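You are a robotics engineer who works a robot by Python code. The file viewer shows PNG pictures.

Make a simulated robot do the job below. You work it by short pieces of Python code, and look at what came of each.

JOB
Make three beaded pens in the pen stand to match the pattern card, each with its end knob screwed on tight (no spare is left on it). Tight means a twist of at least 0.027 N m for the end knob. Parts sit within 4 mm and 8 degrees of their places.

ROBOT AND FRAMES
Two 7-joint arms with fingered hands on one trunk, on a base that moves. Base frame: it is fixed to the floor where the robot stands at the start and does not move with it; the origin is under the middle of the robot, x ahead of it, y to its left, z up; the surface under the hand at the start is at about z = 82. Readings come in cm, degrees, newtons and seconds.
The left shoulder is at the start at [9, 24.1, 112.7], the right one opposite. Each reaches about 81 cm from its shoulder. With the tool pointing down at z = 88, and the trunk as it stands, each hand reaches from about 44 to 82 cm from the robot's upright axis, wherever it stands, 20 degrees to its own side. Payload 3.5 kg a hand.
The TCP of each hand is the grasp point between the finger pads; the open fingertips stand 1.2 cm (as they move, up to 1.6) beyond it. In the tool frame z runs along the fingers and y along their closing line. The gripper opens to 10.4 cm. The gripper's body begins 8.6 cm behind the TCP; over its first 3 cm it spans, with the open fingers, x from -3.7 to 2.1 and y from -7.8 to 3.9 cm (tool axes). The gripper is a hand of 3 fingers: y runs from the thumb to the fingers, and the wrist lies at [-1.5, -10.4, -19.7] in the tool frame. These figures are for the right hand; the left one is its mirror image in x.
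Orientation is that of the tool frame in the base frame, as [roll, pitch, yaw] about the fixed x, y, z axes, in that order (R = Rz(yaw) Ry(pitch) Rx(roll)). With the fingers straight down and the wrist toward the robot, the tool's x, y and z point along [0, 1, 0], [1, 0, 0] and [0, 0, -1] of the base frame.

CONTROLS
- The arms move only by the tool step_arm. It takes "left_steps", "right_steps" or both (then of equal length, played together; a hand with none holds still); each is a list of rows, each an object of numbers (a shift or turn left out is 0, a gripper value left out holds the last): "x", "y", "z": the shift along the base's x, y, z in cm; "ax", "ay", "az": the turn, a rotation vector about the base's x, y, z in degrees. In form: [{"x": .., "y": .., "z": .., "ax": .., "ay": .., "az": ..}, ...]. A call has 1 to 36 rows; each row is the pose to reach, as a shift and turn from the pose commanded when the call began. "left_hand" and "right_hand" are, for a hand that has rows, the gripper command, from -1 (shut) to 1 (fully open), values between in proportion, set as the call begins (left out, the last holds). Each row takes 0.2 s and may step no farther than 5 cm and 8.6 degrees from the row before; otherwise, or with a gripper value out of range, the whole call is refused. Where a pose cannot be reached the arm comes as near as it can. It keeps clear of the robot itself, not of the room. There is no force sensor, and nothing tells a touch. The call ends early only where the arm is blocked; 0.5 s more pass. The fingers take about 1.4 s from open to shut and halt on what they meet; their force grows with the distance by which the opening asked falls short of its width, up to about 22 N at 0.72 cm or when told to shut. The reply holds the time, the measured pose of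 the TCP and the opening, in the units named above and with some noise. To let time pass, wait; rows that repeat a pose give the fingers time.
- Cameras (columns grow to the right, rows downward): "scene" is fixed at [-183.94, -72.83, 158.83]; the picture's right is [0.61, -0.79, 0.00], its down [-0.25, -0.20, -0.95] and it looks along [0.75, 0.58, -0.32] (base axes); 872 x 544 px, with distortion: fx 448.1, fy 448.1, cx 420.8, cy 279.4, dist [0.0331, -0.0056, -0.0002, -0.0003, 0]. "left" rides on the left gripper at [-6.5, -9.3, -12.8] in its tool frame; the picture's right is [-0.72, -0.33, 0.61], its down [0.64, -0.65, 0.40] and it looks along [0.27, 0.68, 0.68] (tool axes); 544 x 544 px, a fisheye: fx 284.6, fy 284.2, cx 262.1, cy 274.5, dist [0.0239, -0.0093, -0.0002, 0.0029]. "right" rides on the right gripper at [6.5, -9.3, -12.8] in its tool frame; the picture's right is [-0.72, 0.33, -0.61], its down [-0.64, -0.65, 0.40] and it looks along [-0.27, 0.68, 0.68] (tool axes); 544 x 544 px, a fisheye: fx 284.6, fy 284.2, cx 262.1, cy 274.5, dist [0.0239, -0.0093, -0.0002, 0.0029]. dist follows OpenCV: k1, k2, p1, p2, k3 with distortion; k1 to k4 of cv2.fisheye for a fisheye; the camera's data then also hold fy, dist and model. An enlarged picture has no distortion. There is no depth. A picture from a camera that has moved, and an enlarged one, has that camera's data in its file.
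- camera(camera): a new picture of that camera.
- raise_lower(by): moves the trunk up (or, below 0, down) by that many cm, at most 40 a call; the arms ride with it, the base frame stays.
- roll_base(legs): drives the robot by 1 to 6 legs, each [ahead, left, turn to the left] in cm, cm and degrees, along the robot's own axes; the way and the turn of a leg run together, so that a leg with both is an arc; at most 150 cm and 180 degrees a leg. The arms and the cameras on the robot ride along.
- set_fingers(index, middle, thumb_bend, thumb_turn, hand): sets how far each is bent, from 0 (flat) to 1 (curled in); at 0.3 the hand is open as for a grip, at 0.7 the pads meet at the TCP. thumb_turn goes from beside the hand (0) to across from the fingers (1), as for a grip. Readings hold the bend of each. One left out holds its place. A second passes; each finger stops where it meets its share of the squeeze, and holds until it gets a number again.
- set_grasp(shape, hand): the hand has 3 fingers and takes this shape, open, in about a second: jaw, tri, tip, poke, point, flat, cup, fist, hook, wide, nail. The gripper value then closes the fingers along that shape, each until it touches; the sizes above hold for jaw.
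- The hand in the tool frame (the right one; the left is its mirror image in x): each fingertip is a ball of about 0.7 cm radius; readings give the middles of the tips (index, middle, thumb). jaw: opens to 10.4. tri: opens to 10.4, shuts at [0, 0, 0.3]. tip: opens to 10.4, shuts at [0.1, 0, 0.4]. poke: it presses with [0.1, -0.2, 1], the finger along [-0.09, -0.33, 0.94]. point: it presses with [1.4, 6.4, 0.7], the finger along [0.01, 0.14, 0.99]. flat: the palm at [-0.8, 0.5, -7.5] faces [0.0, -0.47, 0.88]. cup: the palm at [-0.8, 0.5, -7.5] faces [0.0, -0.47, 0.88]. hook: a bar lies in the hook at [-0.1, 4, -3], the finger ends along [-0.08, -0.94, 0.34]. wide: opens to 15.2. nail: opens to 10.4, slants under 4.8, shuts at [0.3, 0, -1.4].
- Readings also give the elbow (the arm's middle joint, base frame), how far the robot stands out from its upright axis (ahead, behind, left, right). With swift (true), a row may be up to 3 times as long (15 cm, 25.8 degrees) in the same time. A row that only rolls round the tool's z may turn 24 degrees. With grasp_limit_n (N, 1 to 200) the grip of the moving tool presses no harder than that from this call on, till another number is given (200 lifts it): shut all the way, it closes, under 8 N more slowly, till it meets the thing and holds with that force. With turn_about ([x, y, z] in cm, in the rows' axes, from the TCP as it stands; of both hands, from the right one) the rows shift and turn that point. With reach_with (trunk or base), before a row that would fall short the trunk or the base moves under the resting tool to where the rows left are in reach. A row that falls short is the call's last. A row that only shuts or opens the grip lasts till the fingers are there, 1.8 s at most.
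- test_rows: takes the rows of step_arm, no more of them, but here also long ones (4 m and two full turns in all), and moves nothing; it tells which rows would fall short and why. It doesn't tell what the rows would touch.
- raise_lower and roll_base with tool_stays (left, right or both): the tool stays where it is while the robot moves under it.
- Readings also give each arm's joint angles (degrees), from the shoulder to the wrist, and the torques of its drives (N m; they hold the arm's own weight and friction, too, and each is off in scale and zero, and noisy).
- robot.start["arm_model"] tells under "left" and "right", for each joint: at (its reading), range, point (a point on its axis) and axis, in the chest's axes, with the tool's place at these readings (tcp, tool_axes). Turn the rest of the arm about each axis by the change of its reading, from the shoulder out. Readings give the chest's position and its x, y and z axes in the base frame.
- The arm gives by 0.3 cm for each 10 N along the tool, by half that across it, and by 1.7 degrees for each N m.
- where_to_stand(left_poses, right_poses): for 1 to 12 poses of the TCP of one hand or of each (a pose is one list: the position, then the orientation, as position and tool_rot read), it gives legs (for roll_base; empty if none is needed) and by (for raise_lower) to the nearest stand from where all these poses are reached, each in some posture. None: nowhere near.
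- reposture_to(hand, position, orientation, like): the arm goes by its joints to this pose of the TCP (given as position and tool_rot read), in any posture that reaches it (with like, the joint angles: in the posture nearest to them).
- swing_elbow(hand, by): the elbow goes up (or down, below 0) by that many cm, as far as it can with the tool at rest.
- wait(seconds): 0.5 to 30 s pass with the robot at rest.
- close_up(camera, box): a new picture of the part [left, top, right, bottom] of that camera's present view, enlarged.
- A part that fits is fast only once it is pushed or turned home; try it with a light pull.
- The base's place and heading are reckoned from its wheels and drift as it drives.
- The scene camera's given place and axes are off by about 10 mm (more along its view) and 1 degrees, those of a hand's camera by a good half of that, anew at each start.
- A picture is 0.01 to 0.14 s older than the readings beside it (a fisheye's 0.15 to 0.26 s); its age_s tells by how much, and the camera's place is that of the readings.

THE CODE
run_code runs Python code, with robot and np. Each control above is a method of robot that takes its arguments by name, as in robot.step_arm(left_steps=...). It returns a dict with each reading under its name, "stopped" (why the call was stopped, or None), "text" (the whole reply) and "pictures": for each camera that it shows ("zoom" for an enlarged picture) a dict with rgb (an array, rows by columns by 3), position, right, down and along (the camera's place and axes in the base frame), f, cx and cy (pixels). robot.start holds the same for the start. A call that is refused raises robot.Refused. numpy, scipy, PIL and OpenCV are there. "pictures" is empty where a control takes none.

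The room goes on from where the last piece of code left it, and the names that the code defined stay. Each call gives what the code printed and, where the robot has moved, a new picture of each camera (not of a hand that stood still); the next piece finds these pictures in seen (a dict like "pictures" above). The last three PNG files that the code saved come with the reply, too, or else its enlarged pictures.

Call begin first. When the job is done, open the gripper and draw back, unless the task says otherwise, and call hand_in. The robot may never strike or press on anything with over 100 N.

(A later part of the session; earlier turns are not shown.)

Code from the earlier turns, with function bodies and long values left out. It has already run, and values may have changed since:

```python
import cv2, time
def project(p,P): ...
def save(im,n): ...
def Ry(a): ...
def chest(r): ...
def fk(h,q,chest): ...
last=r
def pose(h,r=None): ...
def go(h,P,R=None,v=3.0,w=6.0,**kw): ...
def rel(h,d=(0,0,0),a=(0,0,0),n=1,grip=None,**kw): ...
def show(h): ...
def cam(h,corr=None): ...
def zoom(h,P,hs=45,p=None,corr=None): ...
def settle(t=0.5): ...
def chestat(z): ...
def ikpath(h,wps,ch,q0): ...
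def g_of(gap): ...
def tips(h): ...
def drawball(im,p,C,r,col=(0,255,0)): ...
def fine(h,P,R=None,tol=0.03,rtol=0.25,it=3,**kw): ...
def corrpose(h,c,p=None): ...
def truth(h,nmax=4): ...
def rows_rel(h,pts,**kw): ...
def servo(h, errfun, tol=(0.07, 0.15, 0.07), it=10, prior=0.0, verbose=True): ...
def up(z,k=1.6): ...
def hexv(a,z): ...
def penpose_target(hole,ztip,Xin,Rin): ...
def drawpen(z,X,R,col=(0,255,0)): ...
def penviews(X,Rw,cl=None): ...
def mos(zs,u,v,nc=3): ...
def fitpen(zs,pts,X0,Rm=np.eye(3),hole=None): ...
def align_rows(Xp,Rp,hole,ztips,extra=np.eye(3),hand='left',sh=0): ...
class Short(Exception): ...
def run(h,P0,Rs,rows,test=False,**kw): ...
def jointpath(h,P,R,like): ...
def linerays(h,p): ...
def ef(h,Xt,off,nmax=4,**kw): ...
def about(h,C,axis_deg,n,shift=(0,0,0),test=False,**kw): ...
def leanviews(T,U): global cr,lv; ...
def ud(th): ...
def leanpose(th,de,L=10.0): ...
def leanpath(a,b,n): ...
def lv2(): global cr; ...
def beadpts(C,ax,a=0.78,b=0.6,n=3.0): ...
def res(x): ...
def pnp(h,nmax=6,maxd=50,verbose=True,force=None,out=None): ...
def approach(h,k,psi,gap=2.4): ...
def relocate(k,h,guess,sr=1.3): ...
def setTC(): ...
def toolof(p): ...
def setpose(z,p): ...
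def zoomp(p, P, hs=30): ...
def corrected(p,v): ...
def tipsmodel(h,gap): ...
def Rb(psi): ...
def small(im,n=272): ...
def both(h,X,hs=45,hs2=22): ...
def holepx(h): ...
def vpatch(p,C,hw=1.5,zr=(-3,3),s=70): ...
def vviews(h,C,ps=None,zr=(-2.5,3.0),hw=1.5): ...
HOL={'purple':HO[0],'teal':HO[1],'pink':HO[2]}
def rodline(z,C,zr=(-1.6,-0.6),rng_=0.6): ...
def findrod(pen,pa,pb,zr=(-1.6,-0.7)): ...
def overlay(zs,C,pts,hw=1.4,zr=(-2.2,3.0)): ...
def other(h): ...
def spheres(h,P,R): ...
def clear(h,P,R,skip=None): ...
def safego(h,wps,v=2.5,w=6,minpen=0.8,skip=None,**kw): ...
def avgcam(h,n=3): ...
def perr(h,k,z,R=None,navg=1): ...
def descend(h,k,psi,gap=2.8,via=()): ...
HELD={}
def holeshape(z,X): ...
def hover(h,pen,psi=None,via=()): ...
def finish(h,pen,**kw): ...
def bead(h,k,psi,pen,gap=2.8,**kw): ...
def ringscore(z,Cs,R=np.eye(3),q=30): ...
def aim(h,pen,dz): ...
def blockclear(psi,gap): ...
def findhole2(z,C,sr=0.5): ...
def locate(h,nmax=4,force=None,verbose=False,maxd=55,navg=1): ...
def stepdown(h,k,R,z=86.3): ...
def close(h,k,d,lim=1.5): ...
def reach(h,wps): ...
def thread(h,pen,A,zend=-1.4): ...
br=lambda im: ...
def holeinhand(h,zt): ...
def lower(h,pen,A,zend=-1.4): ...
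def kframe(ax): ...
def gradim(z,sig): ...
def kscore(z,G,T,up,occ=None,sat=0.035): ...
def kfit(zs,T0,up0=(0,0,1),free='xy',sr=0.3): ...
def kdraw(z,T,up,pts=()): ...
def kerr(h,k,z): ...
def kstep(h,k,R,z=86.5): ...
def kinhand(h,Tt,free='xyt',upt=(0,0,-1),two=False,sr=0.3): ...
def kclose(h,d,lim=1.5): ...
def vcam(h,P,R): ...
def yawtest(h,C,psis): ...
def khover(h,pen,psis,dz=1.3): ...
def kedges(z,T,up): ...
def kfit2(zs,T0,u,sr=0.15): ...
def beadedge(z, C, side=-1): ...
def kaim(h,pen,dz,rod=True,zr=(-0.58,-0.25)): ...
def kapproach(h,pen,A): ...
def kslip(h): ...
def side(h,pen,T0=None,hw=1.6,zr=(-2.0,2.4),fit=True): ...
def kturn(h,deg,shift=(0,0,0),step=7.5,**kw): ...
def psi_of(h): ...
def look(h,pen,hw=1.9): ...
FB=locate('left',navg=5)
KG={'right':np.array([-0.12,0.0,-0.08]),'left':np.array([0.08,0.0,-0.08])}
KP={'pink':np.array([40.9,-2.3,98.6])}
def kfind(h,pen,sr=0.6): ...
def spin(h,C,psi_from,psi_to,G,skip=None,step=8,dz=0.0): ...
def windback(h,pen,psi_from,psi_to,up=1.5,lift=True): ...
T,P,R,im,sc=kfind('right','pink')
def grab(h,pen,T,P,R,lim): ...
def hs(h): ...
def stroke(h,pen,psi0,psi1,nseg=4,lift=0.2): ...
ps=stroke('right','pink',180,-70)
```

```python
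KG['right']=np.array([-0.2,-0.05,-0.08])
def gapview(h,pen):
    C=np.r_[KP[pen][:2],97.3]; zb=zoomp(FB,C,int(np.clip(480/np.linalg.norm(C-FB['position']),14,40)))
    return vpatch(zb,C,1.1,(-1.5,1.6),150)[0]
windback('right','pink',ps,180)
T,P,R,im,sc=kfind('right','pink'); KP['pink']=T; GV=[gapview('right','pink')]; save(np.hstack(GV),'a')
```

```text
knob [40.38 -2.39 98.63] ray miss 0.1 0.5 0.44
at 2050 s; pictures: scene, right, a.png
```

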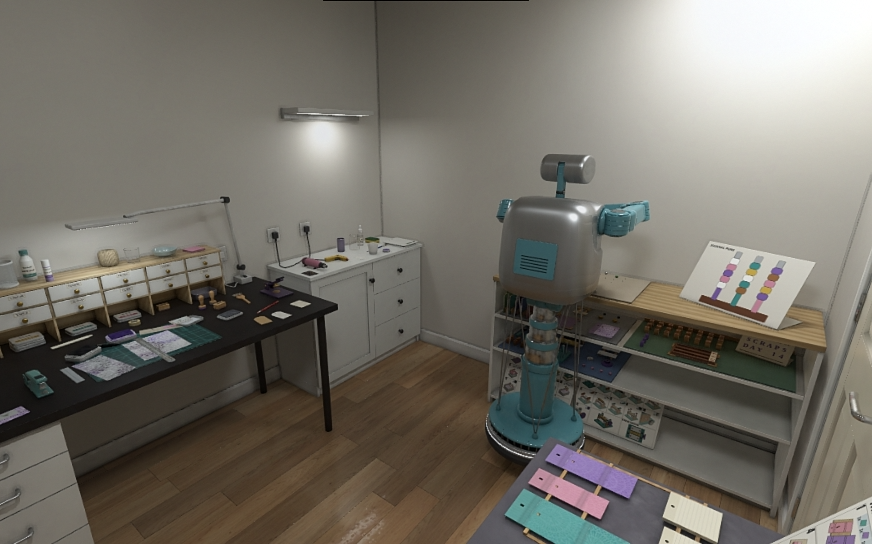

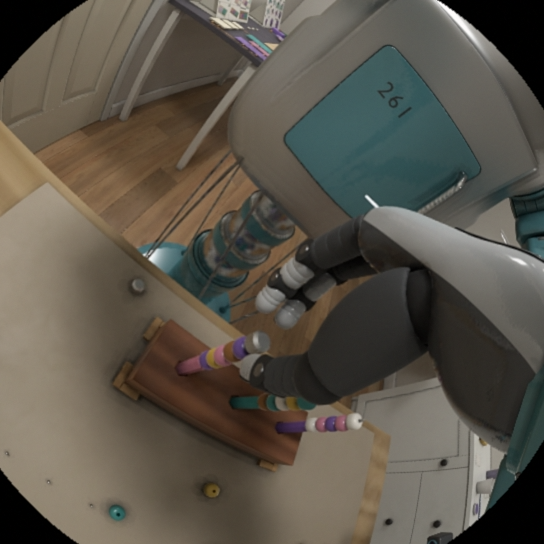

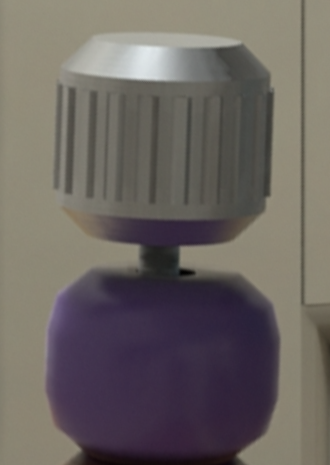

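```python
def gapmeas(im):
    g=cv2.GaussianBlur(im.astype(np.float32),(0,0),1.5); gy=np.sqrt((np.gradient(g,axis=0)**2).sum(2))[:,135:195].mean(1)
    def pk(a,b):
        i=a+int(np.argmax(gy[a:b])); y0,y1,y2=gy[i-1:i+2]; return i+0.5*(y0-y2)/(y0-2*y1+y2)
    return round((pk(425,463)-pk(10,62))/150,3)
def cycle(h,pen,psi0,psi1,lim,nseg=2):
    global T,P,R
    grab(h,pen,T,P,R,lim); ps=stroke(h,pen,psi0,psi1,nseg); windback(h,pen,ps,psi0)
    T,P,R,im,sc=kfind(h,pen); KP[pen]=T; GV.append(gapview(h,pen)); print('height',[gapmeas(g) for g in GV])
    if sc<0.2: save(im,'a'); raise Short()
for i in range(2): cycle('right','pink',180,-70,3.5)
save(np.hstack(GV),'b')
```

```text
in hand [-0.25  0.15 -0.08] 0.279 0.42
54.9 [40.5  -2.95 98.85] in hand [-0.3   0.11 -0.08] 0.362 0.57 [-0.2, 0.25, -0.05]
-70.2 [41.05 -2.56 98.68] in hand [-0.3   0.11 -0.08] 0.322 0.57 [-0.28, -0.44, 0.01]
knob [40.54 -2.69 98.6 ] ray miss 0.11 0.5 0.46
height [np.float32(2.74), np.float32(2.688)]
in hand [-0.18  0.15 -0.08] 0.292 0.42
55.1 [40.71 -2.81 98.56] in hand [-0.18  0.13 -0.08] 0.365 0.49 [-0.24, 0.26, 0.0]
-70.2 [40.85 -2.58 98.68] in hand [-0.18  0.11 -0.08] 0.367 0.5 [-0.23, -0.36, -0.06]
knob [40.6  -2.58 98.54] ray miss 0.11 0.46 0.5
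height [np.float32(2.74), np.float32(2.688), np.float32(2.638)]
at 2103 s; pictures: scene, a.png, b.png
```

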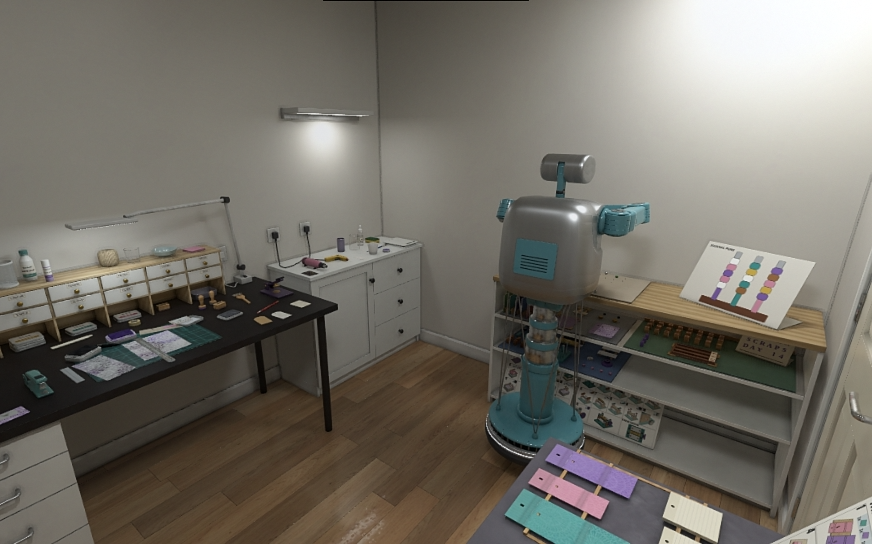

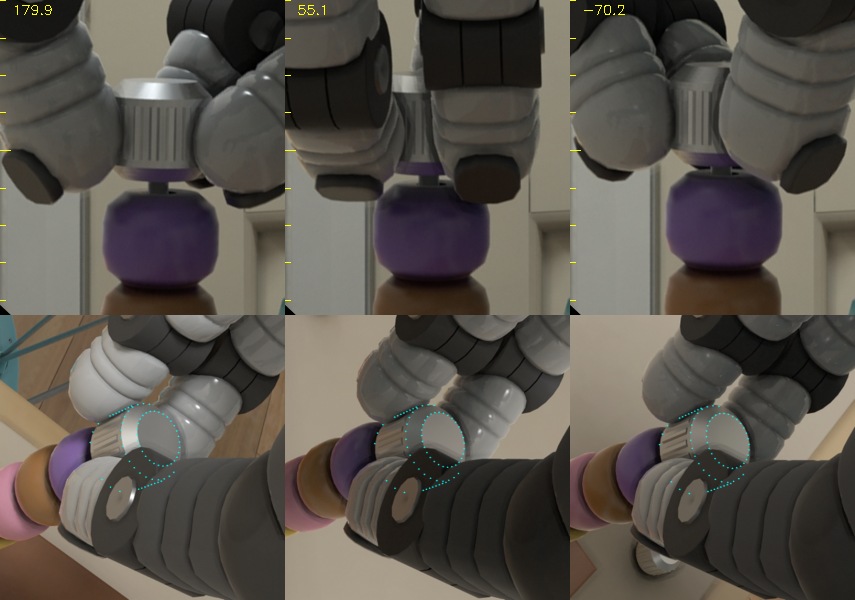

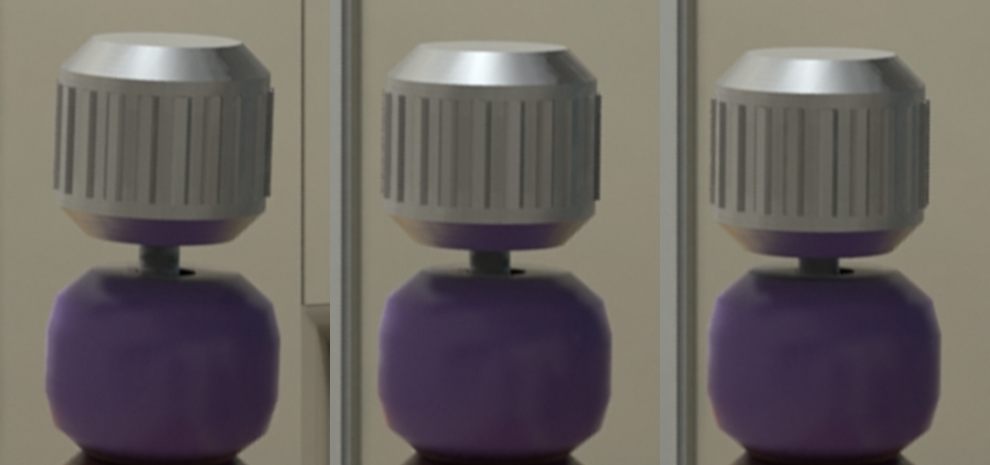

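```python
for i in range(2):
    cycle('right','pink',180,-70,3.5,nseg=4)
    if gapmeas(GV[-2])-gapmeas(GV[-1])<0.035: break
save(np.hstack(GV[-3:]),'b')
```

```text
in hand [-0.12  0.12 -0.08] 0.36 0.66
117.7 [40.42 -2.64 98.56] in hand [-0.11  0.13 -0.08] 0.376 0.67 [0.87, 0.03, 0.0]
55.0 [40.71 -2.77 98.67] in hand [-0.1   0.1  -0.08] 0.39 0.66 [-0.19, 0.22, -0.03]
-7.2 [40.76 -2.32 98.62] in hand [-0.09  0.1  -0.08] 0.412 0.66 [-0.72, -0.13, 0.01]
-70.1 [40.92 -2.79 98.7 ] in hand [-0.09  0.11 -0.08] 0.344 0.57 [-0.35, -0.5, 0.03]
knob [40.76 -2.8  98.48] ray miss 0.09 0.47 0.48
height [np.float32(2.74), np.float32(2.688), np.float32(2.638), np.float32(2.676)]
at 2132 s; pictures: scene, a.png, b.png
```

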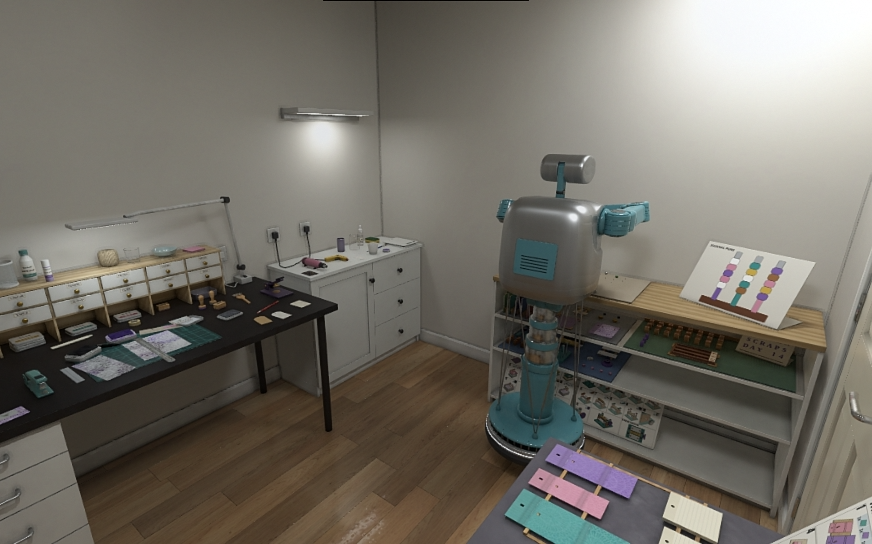

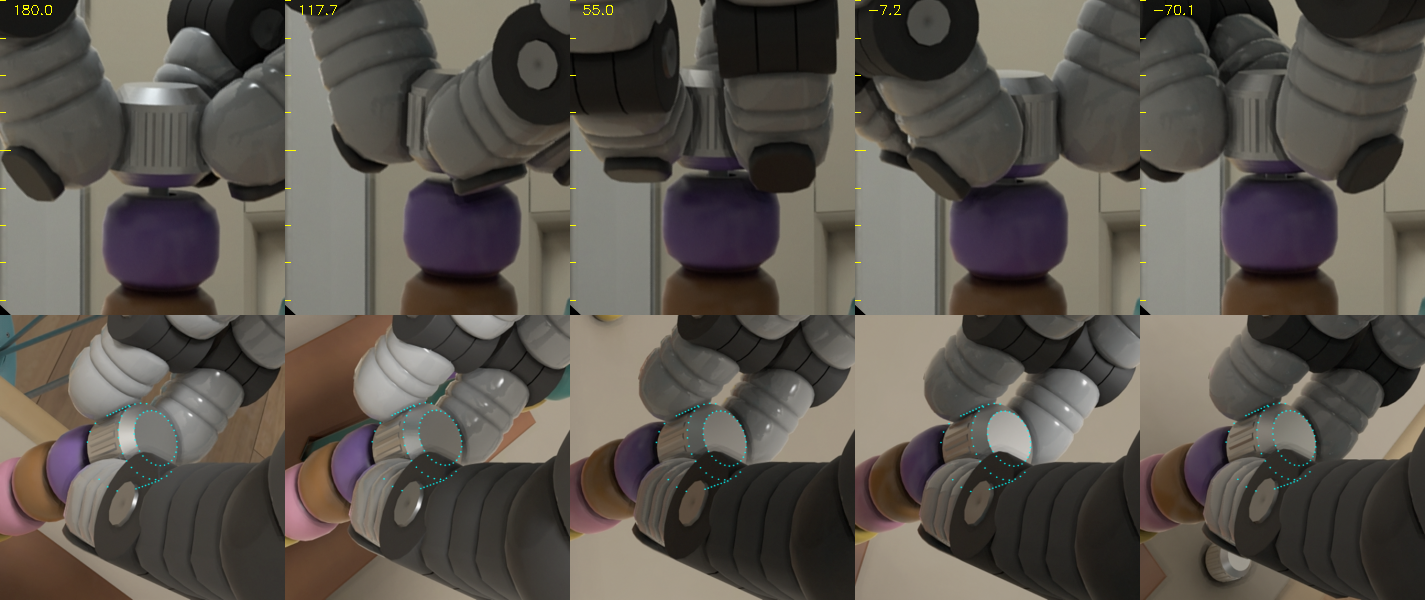

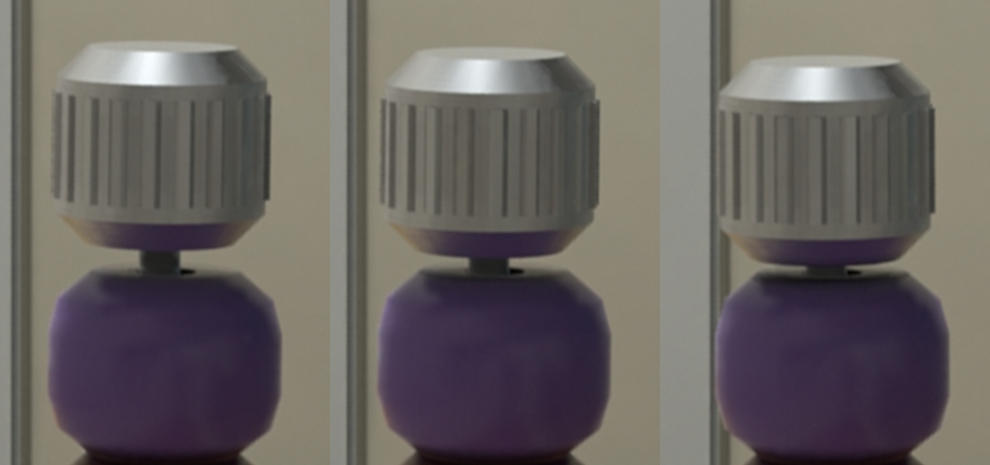

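```python
def prof(im):
    g=cv2.GaussianBlur(im.astype(np.float32),(0,0),1.2); return np.sqrt(np.abs(np.gradient(g[:,120:210].mean(1),axis=0)).sum(1))
def vshift(a,b,r0,r1,m=22):
    x=np.arange(len(a)); ss=np.arange(-m,m,0.1); A_=a[r0:r1]-a[r0:r1].mean()
    c=[np.corrcoef(A_,np.interp(x[r0:r1]+s,x,b))[0,1] for s in ss]; return ss[int(np.argmax(c))]
def advance(i0,i1):
    a,b=prof(i0),prof(i1); return round(float(vshift(a,b,25,235)-vshift(a,b,400,462,8))/150,3)
def cycle(h,pen,psi0,psi1,lim,nseg=2):
    global T,P,R
    grab(h,pen,T,P,R,lim); ps=stroke(h,pen,psi0,psi1,nseg); windback(h,pen,ps,psi0)
    T,P,R,im,sc=kfind(h,pen); KP[pen]=T; GV.append(gapview(h,pen)); print('advance',[advance(a,b) for a,b in zip(GV[:-1],GV[1:])])
    if sc<0.2: save(im,'a'); raise Short()
cycle('right','pink',180,-70,3.5,nseg=4)
save(np.hstack(GV[-3:]),'b')
```

```text
in hand [-0.18  0.24 -0.08] 0.211 0.55
117.5 [40.52 -2.81 98.6 ] in hand [-0.22  0.33 -0.08] 0.195 0.5 [0.72, 0.05, -0.03]
54.8 [40.46 -2.56 98.54] in hand [-0.2   0.11 -0.08] 0.342 0.5 [-0.2, 0.26, -0.01]
-7.2 [40.92 -2.62 98.63] in hand [-0.2   0.13 -0.08] 0.416 0.5 [-0.76, -0.17, -0.04]
-70.4 [40.89 -2.58 98.6 ] in hand [-0.23  0.14 -0.08] 0.355 0.69 [-0.18, -0.4, 0.03]
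knob [40.71 -2.59 98.46] ray miss 0.1 0.47 0.45
advance [0.051, 0.051, 0.042, 0.05]
at 2161 s; pictures: scene, a.png, b.png
```

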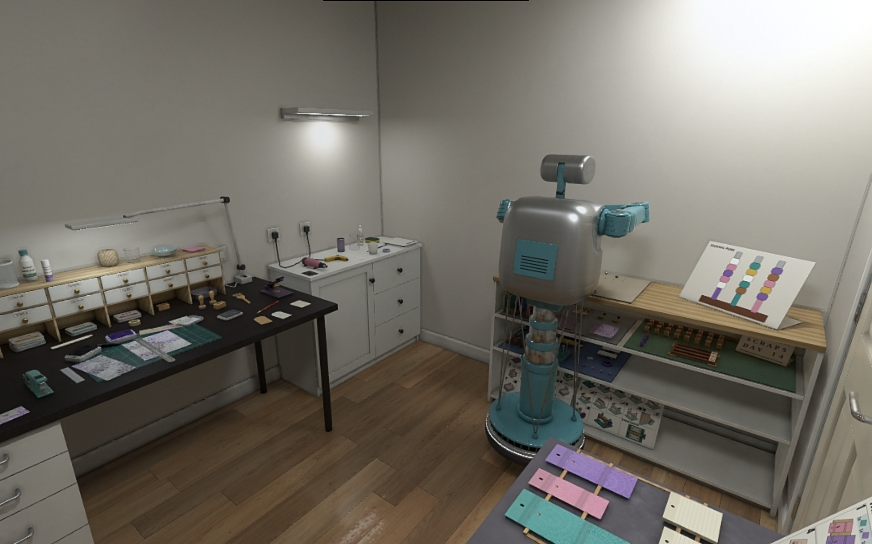

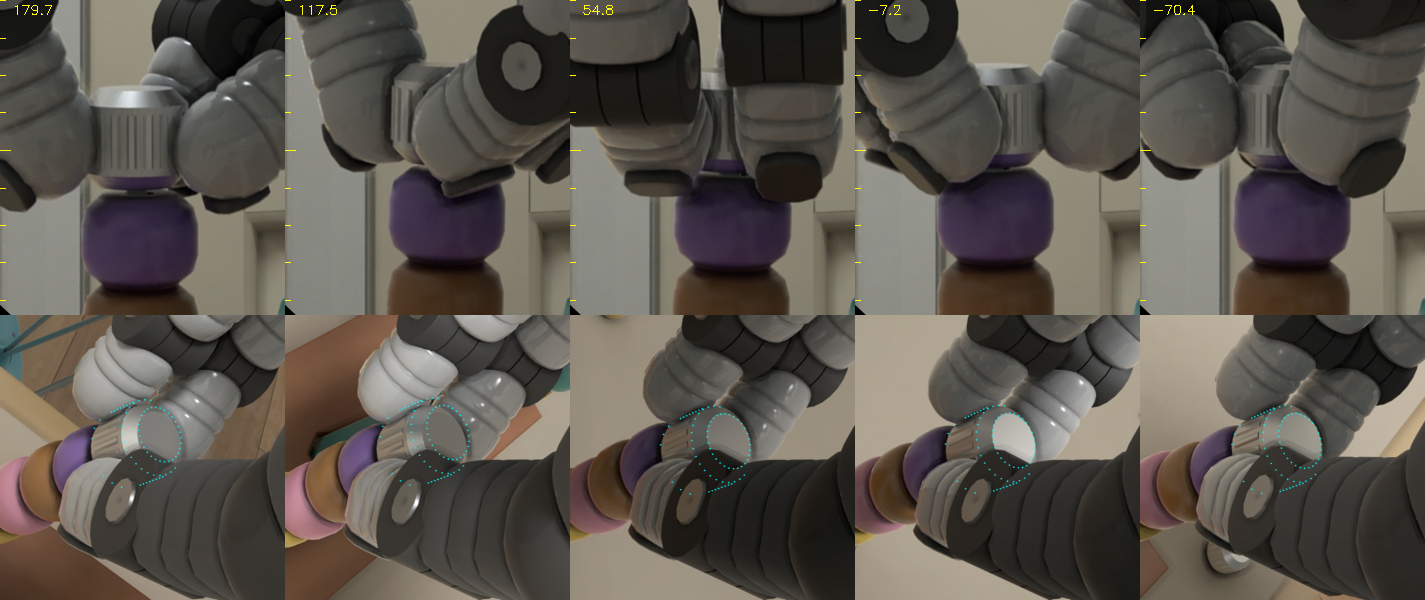

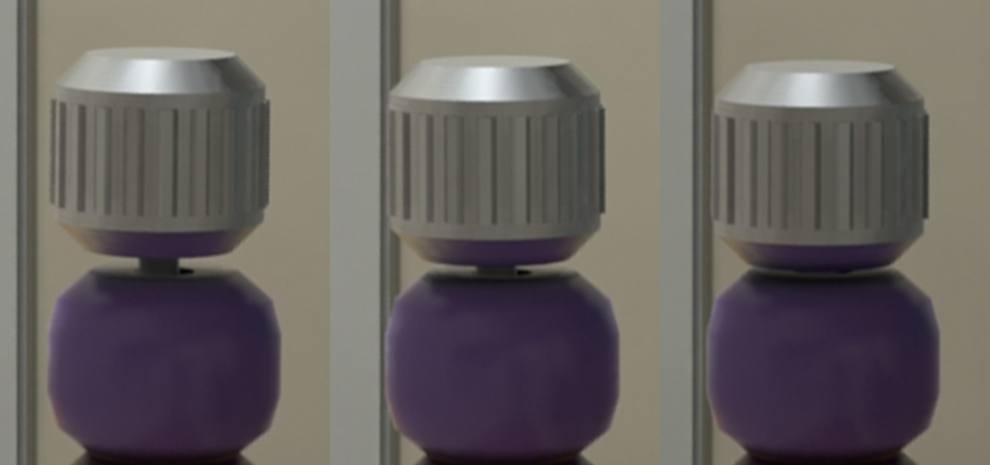

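```python
def ribs(h,Tt):
    p=cam(h); P,R=toolof(p); T0=P+R@Tt; z=zoomp(p,T0-[0,0,0.4],36); T,u,sc=kfit([z],T0,free='xy',sr=0.15)
    Tt=R.T@(T-P); sgn=1 if h=='right' else -1
    th=np.radians(np.arange(-48,14,0.5)); zz=np.arange(0.4,0.95,0.02)
    X=Tt+np.stack(np.broadcast_arrays(sgn*0.71*np.cos(th)[None],0.71*np.sin(th)[None],zz[:,None]),-1)
    uv=project(z,P+X@R.T).astype(np.float32); im=cv2.remap(z['rgb'],uv[...,0],uv[...,1],cv2.INTER_LINEAR)
    g=np.log(im.astype(np.float32).mean(2)+10).mean(0); g=g-cv2.GaussianBlur(g[None],(0,0),12)[0]
    c=(g*np.hanning(len(g))*np.exp(-1j*24*th)).sum(); 
    return float(np.degrees(np.angle(c))/24),abs(c),Tt,sc,cv2.resize(im,(248,84)),z['rgb']
def tighten(h,pen,psi0,psi1,step,lift=0.2,first=True,nslip=2):
    C=np.r_[HOL[pen][:2],KP[pen][2]+lift]
    if first: go(h,C-Rb(psi0)@KG[h],Rb(psi0),v=0.2); settle()
    Tt=hs(h)[0]; r0=ribs(h,Tt); T00=r0[2]; rows=[r0[4]]; a=psi0; slips=0; print(a,np.round(r0[0],1),round(r0[1],2),r0[2],r0[3]); ims=[small(r0[5],300)]
    while a-step>=psi1 and slips<nslip:
        spin(h,C,a,a-step,KG[h],skip=pen,step=6); a-=step; r=ribs(h,r0[2]); dph=(r[0]-r0[0]+7.5)%15-7.5
        print(a,'dphase',round(dph,1),round(r[1],2),r[2],r[3],last[h+'_finger_gap']); rows.append(r[4]); ims.append(small(r[5],300)); r0=r
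        if abs(dph)>2.5: slips+=1
        if np.linalg.norm(r[2]-T00)>0.35: print('knob moved in hand'); break
    st=np.vstack(rows); save(st,'a'); save(np.hstack(ims[-4:]+[cv2.resize(look(h,pen),(271,300))]),'b'); return a
grab('right','pink',T,P,R,3.5)
ps=tighten('right','pink',180,-70,35)
```

```text
180 -6.5 1.43 [-0.35  0.04 -0.08] 0.314
145 dphase 4.4 2.25 [-0.37  0.07 -0.08] 0.269 0.71
110 dphase -2.3 1.92 [-0.39  0.07 -0.08] 0.279 0.71
75 dphase 5.6 0.53 [-0.35 -0.02 -0.08] 0.322 0.71
at 2175 s; pictures: scene, right, a.png, b.png
```

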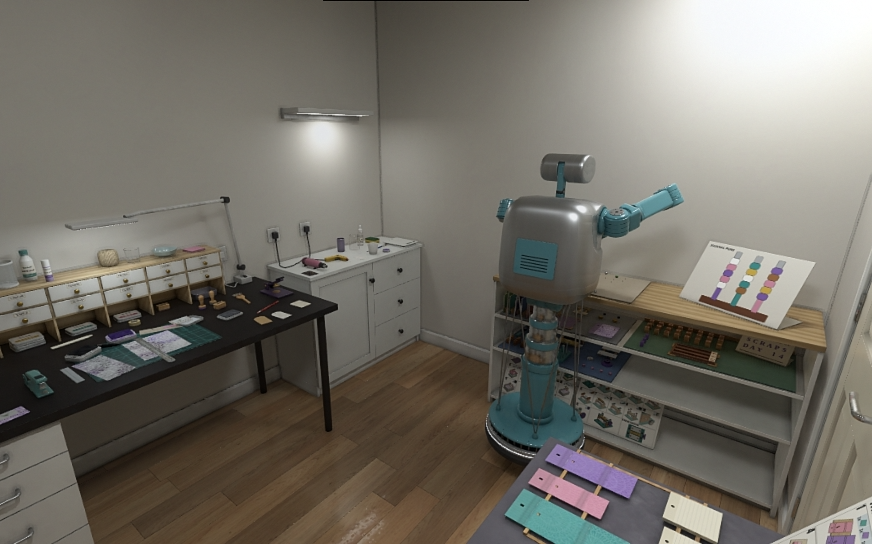

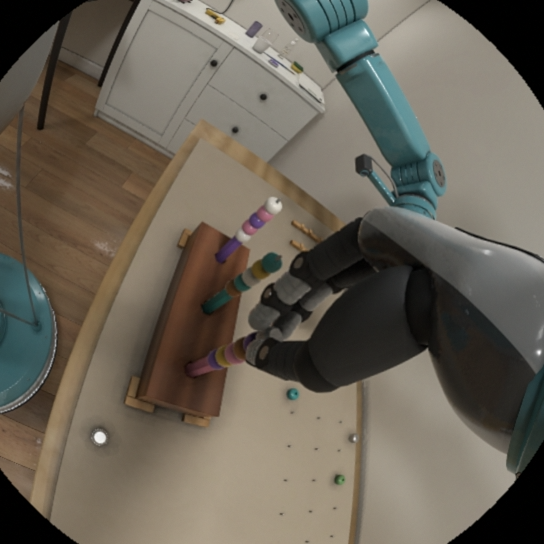

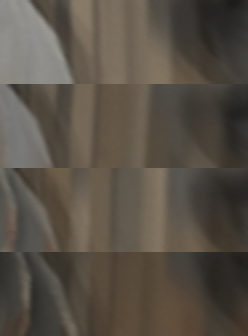

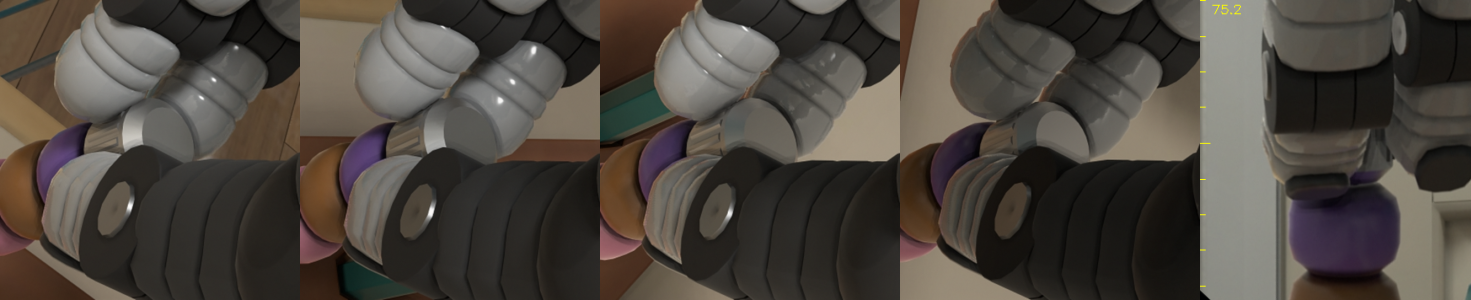

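```python
h='right'; pen='pink'; C=np.r_[HOL[pen][:2],KP[pen][2]+0.2]; ims=[];hi=[]
for a,b in ((75,30),(30,-20),(-20,-70)):
    spin(h,C,a,b,KG[h],skip=pen); ims.append(look(h,pen)); o=hs(h); hi.append(small(o[3],285)); print(psi_of(h),o[0],o[2],last[h+'_finger_gap'])
    if abs(o[0][0])>0.6: break
rel(h,[0,0,-0.2],n=2); save(np.vstack([np.hstack(ims),np.hstack(hi)]),'a')
windback(h,pen,b,180); T,P,R,im,sc=kfind(h,pen); KP[pen]=T; GV.append(gapview(h,pen)); print('advance',[advance(a,b) for a,b in zip(GV[:-1],GV[1:])]); save(np.hstack(GV[-3:]),'b')
```

```text
30.0 [-0.29 -0.09 -0.08] 0.291 0.74
-20.1 [-0.24 -0.16 -0.08] 0.258 0.77
-70.0 [-0.29  0.01 -0.08] 0.322 0.79
knob [40.57 -2.68 98.48] ray miss 0.1 0.49 0.44
advance [0.051, 0.051, 0.042, 0.05, -0.007]
at 2193 s; pictures: scene, right, a.png, b.png
```

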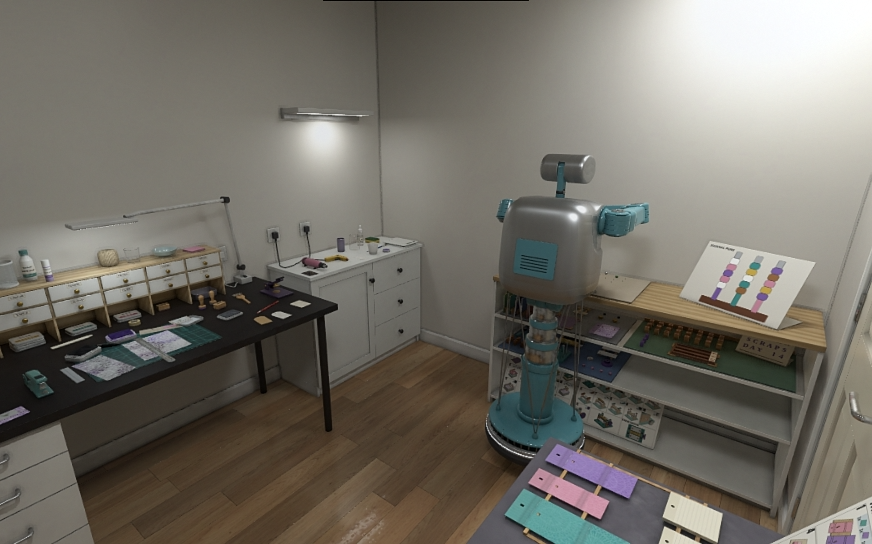

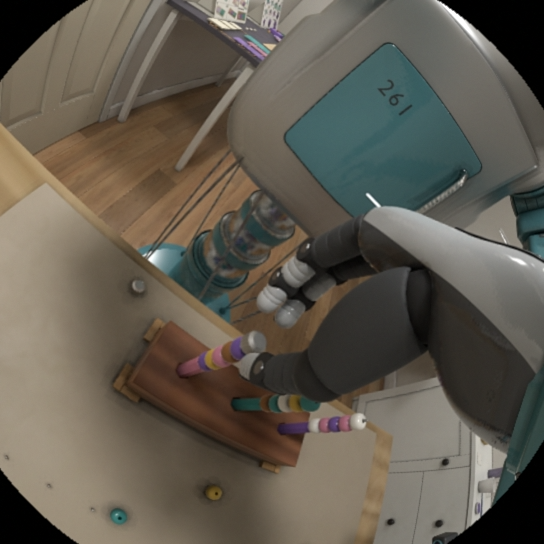

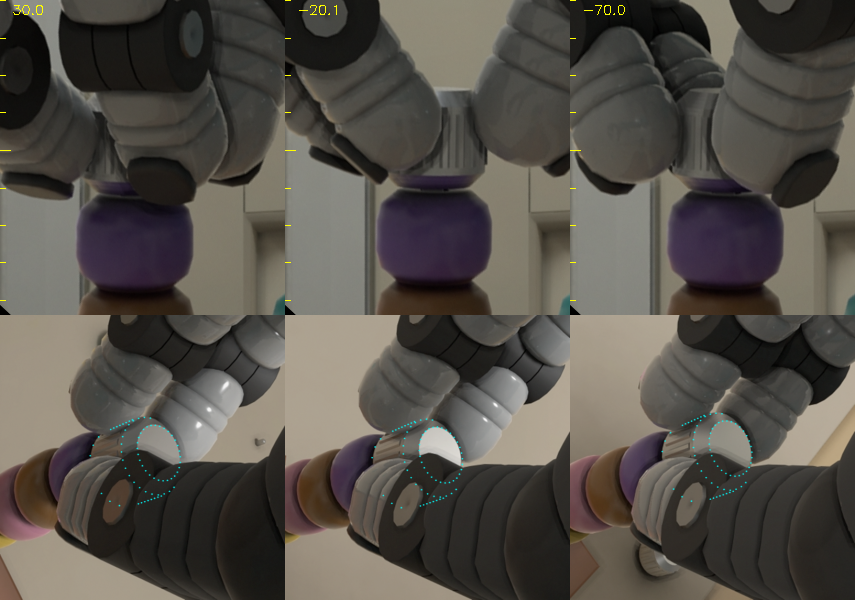

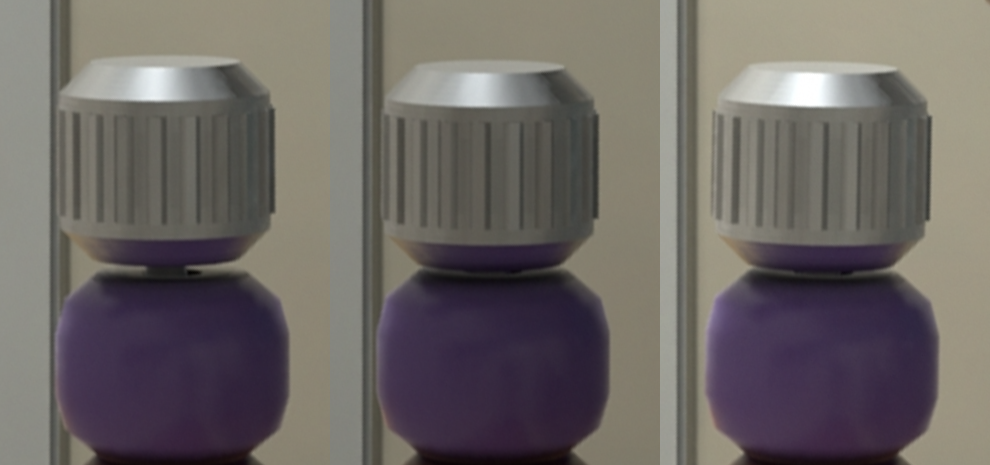

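```python
KG['right']=np.array([-0.1,0.0,-0.15])
def grab(h,pen,T,P,R,lim):
    KP[pen]=T; d=T-(P+R@KG[h])
    rel(h,[d[0],d[1],0],n=2); rel(h,[0,0,d[2]],n=3); settle()
    for i in range(2):
        p=locate(h,navg=3); P,R=toolof(p); z=zoomp(p,T-[0,0,0.4],42); Ta,_,sc=kfit([z],T,free='xy',sr=0.3); d=Ta-(P+R@KG[h]); print(' pre-close',d,sc)
        if np.abs(d).max()<0.1 or sc<0.25: break
        rel(h,d*0.7); settle()
    rel(h,grip=g_of(1.7),grasp_limit_n=1.5); settle(); rel(h,grip=-1,grasp_limit_n=1.5); settle(); rel(h,grip=-1,grasp_limit_n=lim); settle()
def tall(pen,psi=''):
    C=np.r_[HOL[pen][:2],97.67]; D=np.linalg.norm(C-FB['position'])
    a=vpatch(zoomp(FB,C+[0,0,0.2],int(np.clip(520/D,14,40))),C,1.1,(-0.9,1.3),110)[0]
    Cb=np.r_[HOL[pen][:2],88.5]; b=vpatch(zoomp(FB,Cb,int(np.clip(750/D,16,40))),Cb,1.1,(-2.4,0.4),110)[0]
    im=np.vstack([a,b]).copy(); cv2.putText(im,str(psi),(4,14),0,0.45,(255,255,0),1); return im
h='right'; pen='pink'
grab(h,pen,T,P,R,8); o=hs(h); print(o[0],o[2],last[h+'_finger_gap'])
C=np.r_[HOL[pen][:2],KP[pen][2]+0.1]; go(h,C-Rb(180)@KG[h],Rb(180),v=0.2); settle(); ims=[tall(pen,180)]; a=180
for i in range(5):
    spin(h,C,a,a-7,KG[h],skip=pen,step=4); a-=7; ims.append(tall(pen,a)); o=hs(h); print(a,o[0],o[2],last[h+'_finger_gap'],last[h+'_joint torques'][4:])
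    if abs(o[0][0])>0.55: break
save(np.hstack(ims),'a')
```

```text
pre-close [-0.12  0.16  0.18] 0.497
 pre-close [-0.05  0.08  0.08] 0.515
[ 0.04 -0.33 -0.15] 0.113 0.42
173 [ 0.18 -0.53 -0.15] 0.168 0.39 [0.9, -0.17, -0.07]
166 [-0.33  0.19 -0.15] 0.279 0.58 [0.9, -0.19, 0.07]
159 [-0.23  0.14 -0.15] 0.272 0.43 [1.29, -0.18, 0.06]
152 [-0.26  0.27 -0.15] 0.172 0.43 [1.0, -0.06, 0.05]
145 [ 0.05 -0.46 -0.15] 0.087 0.43 [0.87, 0.02, -0.06]
at 2208 s; pictures: scene, right, a.png
```

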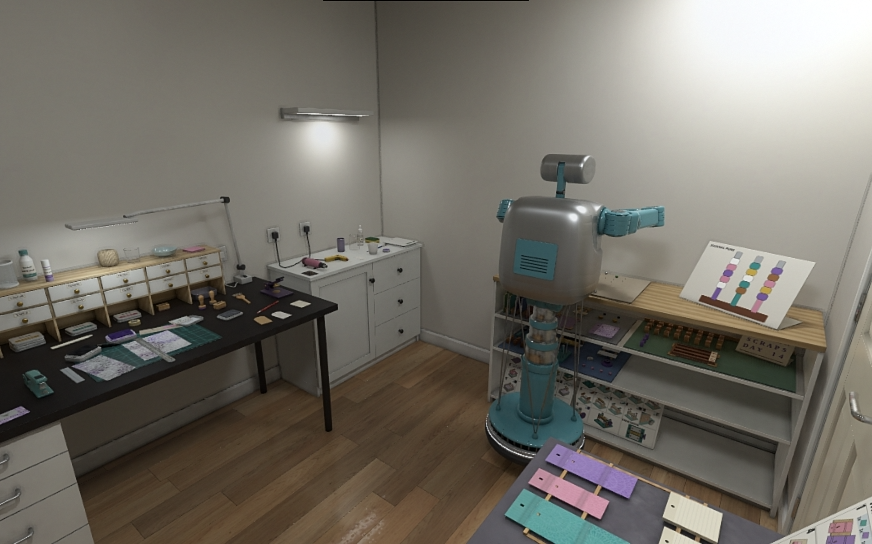

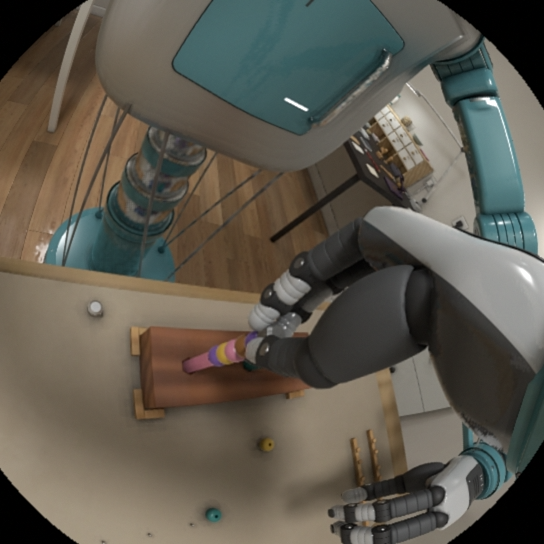

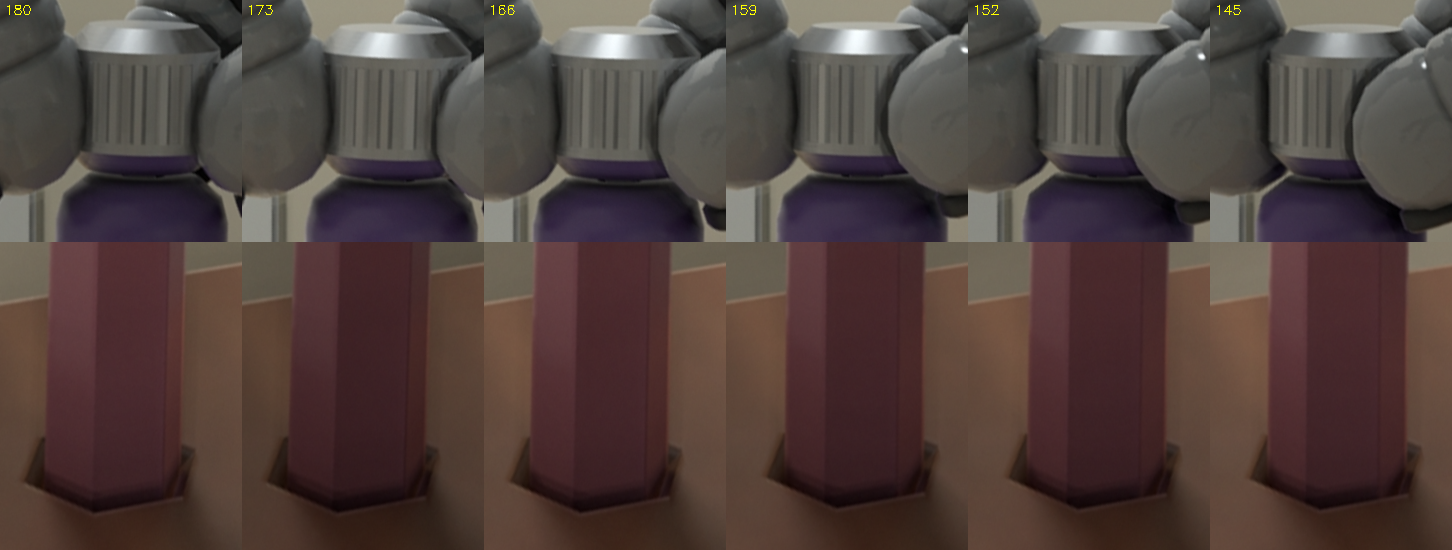

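```python
ims=[]
for i in range(3):
    spin(h,C,a,a-12,KG[h],skip=pen,step=4); a-=12; ims.append(tall(pen,a))
def tq(h,n=6):
    o=[]
    for i in range(n): settle(0.5); o.append(last[h+'_joint torques'])
    return np.mean(o,0)
def force(h,dt):
    p,Rc,pts,ax=fk(h,np.array(last[h+'_joint angles']),chest(last)); J=np.cross(ax,p-pts)/100
    return -np.linalg.lstsq(J,dt,rcond=None)[0]
rel(h,[0,0,0.15],n=2); rel(h,[0,0,-0.1],n=2); t0=tq(h); z0=toolof(locate(h,navg=4))[0]; k0=kinhand(h,[-0.28,0.15,-0.15],free='xy',sr=0.15); print(k0[:3]); hi=[small(k0[3],275)]
for i in range(5):
    rel(h,[0,0,-0.12],n=2); t=tq(h,4); F=force(h,t-t0); z1=toolof(locate(h,navg=4))[0]; k=kinhand(h,k0[0],free='xy',sr=0.15); hi.append(small(k[3],275))
    print(i,'F',F,'dz',round(z1[2]-z0[2],2),'knob in hand',k[0]-k0[0],k[2])
    if np.linalg.norm(F)>9 or np.linalg.norm(k[0]-k0[0])>0.2: break
rel(h,[0,0,0.12*(i+1)-0.15],n=3); settle()
save(np.hstack(ims),'a'); save(np.hstack(hi),'b')
```

```text
(array([-0.46,  0.27, -0.15]), array([-0., -0., -1.]), np.float64(0.269))
0 F [-0.11  0.08 -0.69] dz -0.11 knob in hand [-0.01  0.01  0.  ] 0.277
1 F [-0.1  -0.22  0.45] dz -0.17 knob in hand [-0.01  0.01  0.  ] 0.279
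2 F [-0.32  0.03  1.55] dz -0.18 knob in hand [-0.02  0.05 -0.  ] 0.28
3 F [-0.21  0.77  2.74] dz -0.4 knob in hand [-0.1   0.13  0.  ] 0.277
4 F [-0.55  0.08  2.98] dz -0.49 knob in hand [-0.12  0.15  0.  ] 0.276
at 2232 s; pictures: scene, right, a.png, b.png
```

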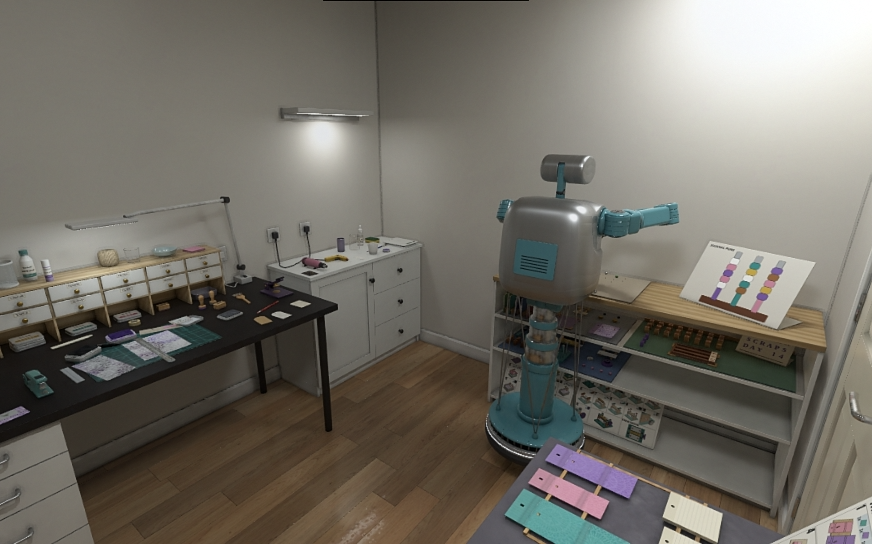

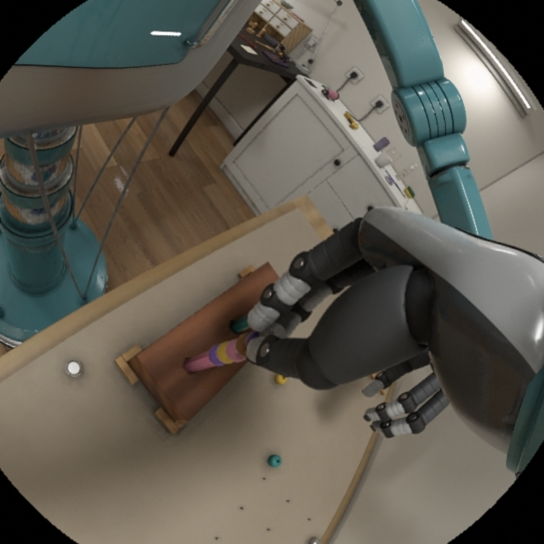

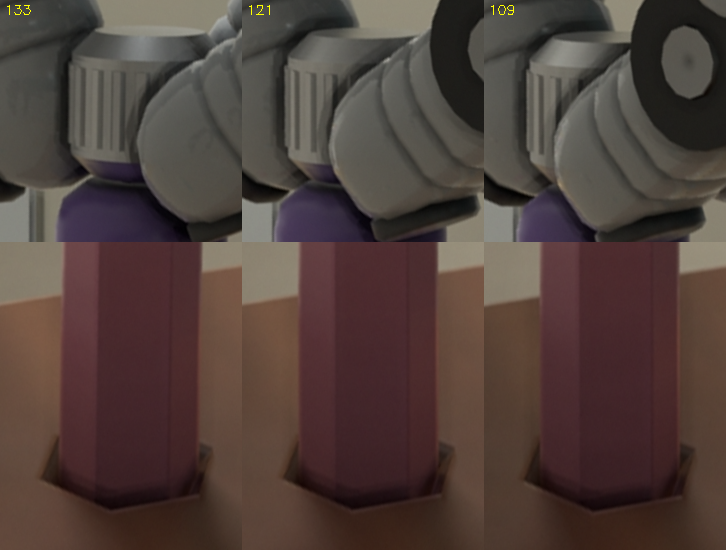

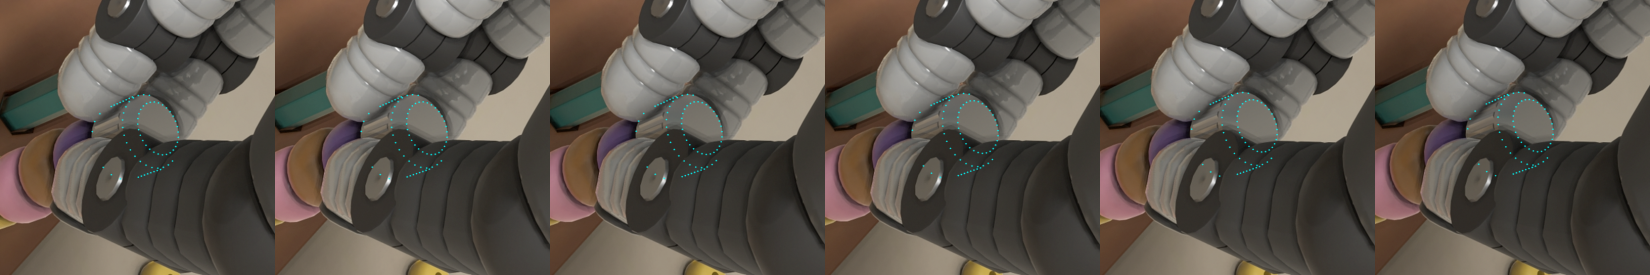

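```python
k=kinhand(h,k0[0],free='xy',sr=0.15); print(k[0]-k0[0],k[2], force(h,tq(h,4)-t0))
print(last['text'][-1500:]); print([k for k in last.keys()])
save(np.hstack([k[3],cv2.resize(look(h,pen),(492,544))]),'a')
```

```text
[-0.02  0.03 -0.  ] 0.29 [-0.62  0.59 -4.04]
clock: 2234.5
left_position: [56.8, 8.0, 93.05]
left_tool_rot: [152.9, 0.1, -1.9]
left_finger_gap: 4.12
left_shape: tri
left_bend: [0.54, 0.55, 0.54, 1.0]
left_fingertips: [[-0.93, 2.7, 0.41], [0.88, 2.72, 0.42], [0.02, -2.87, 0.26]]
left_joint angles: [71.3, 21.3, -71.7, 41.7, 134.5, -70.0, -93.1]
left_joint torques: [14.81, 1.45, 3.5, 2.16, 0.81, -0.03, 0.13]
left_elbow: [32.68, 32.47, 112.51]
right_position: [40.72, -2.64, 98.19]
right_tool_rot: [-179.8, 0.3, -160.7]
right_finger_gap: 0.49
right_shape: tri
right_bend: [0.7, 0.67, 0.67, 1.0]
right_fingertips: [[0.89, 0.54, 0.42], [-0.75, 1.14, 0.43], [0.05, -1.18, 0.34]]
right_joint angles: [99.9, 29.0, -106.1, 99.2, 121.3, -49.6, -54.3]
right_joint torques: [12.11, 0.39, 8.49, 0.3, 0.86, 0.31, -0.03]
right_elbow: [33.54, -36.58, 125.08]
trunk travel left (down, up): [-33.5, 41.9]
robot x, y, heading: [-0.43, 0.09, 0.2]
stands out: [62.8, 24.0, 39.3, 43.1]
chest position: [3.8, -0.08, 124.0]
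chest axes: [[0.9947, 0.0, -0.1024], [0.0, 1.0, 0.0001], [0.1024, -0.0001, 0.9947]]
['stopped', 'text', 'clock', 'left_position', 'left_tool_rot', 'left_finger_gap', 'left_shape', 'left_bend', 'left_fingertips', 'left_joint angles', 'left_joint torques', 'left_elbow', 'right_position', 'right_tool_rot', 'right_finger_gap', 'right_shape', 'right_bend', 'right_fingertips', 'right_joint angles', 'right_joint torques', 'right_elbow', 'trunk travel left (down, up)', 'robot x, y, heading', 'stands out', 'chest position', 'chest axes', 'pictures']
at 2234 s; pictures: scene, a.png
```

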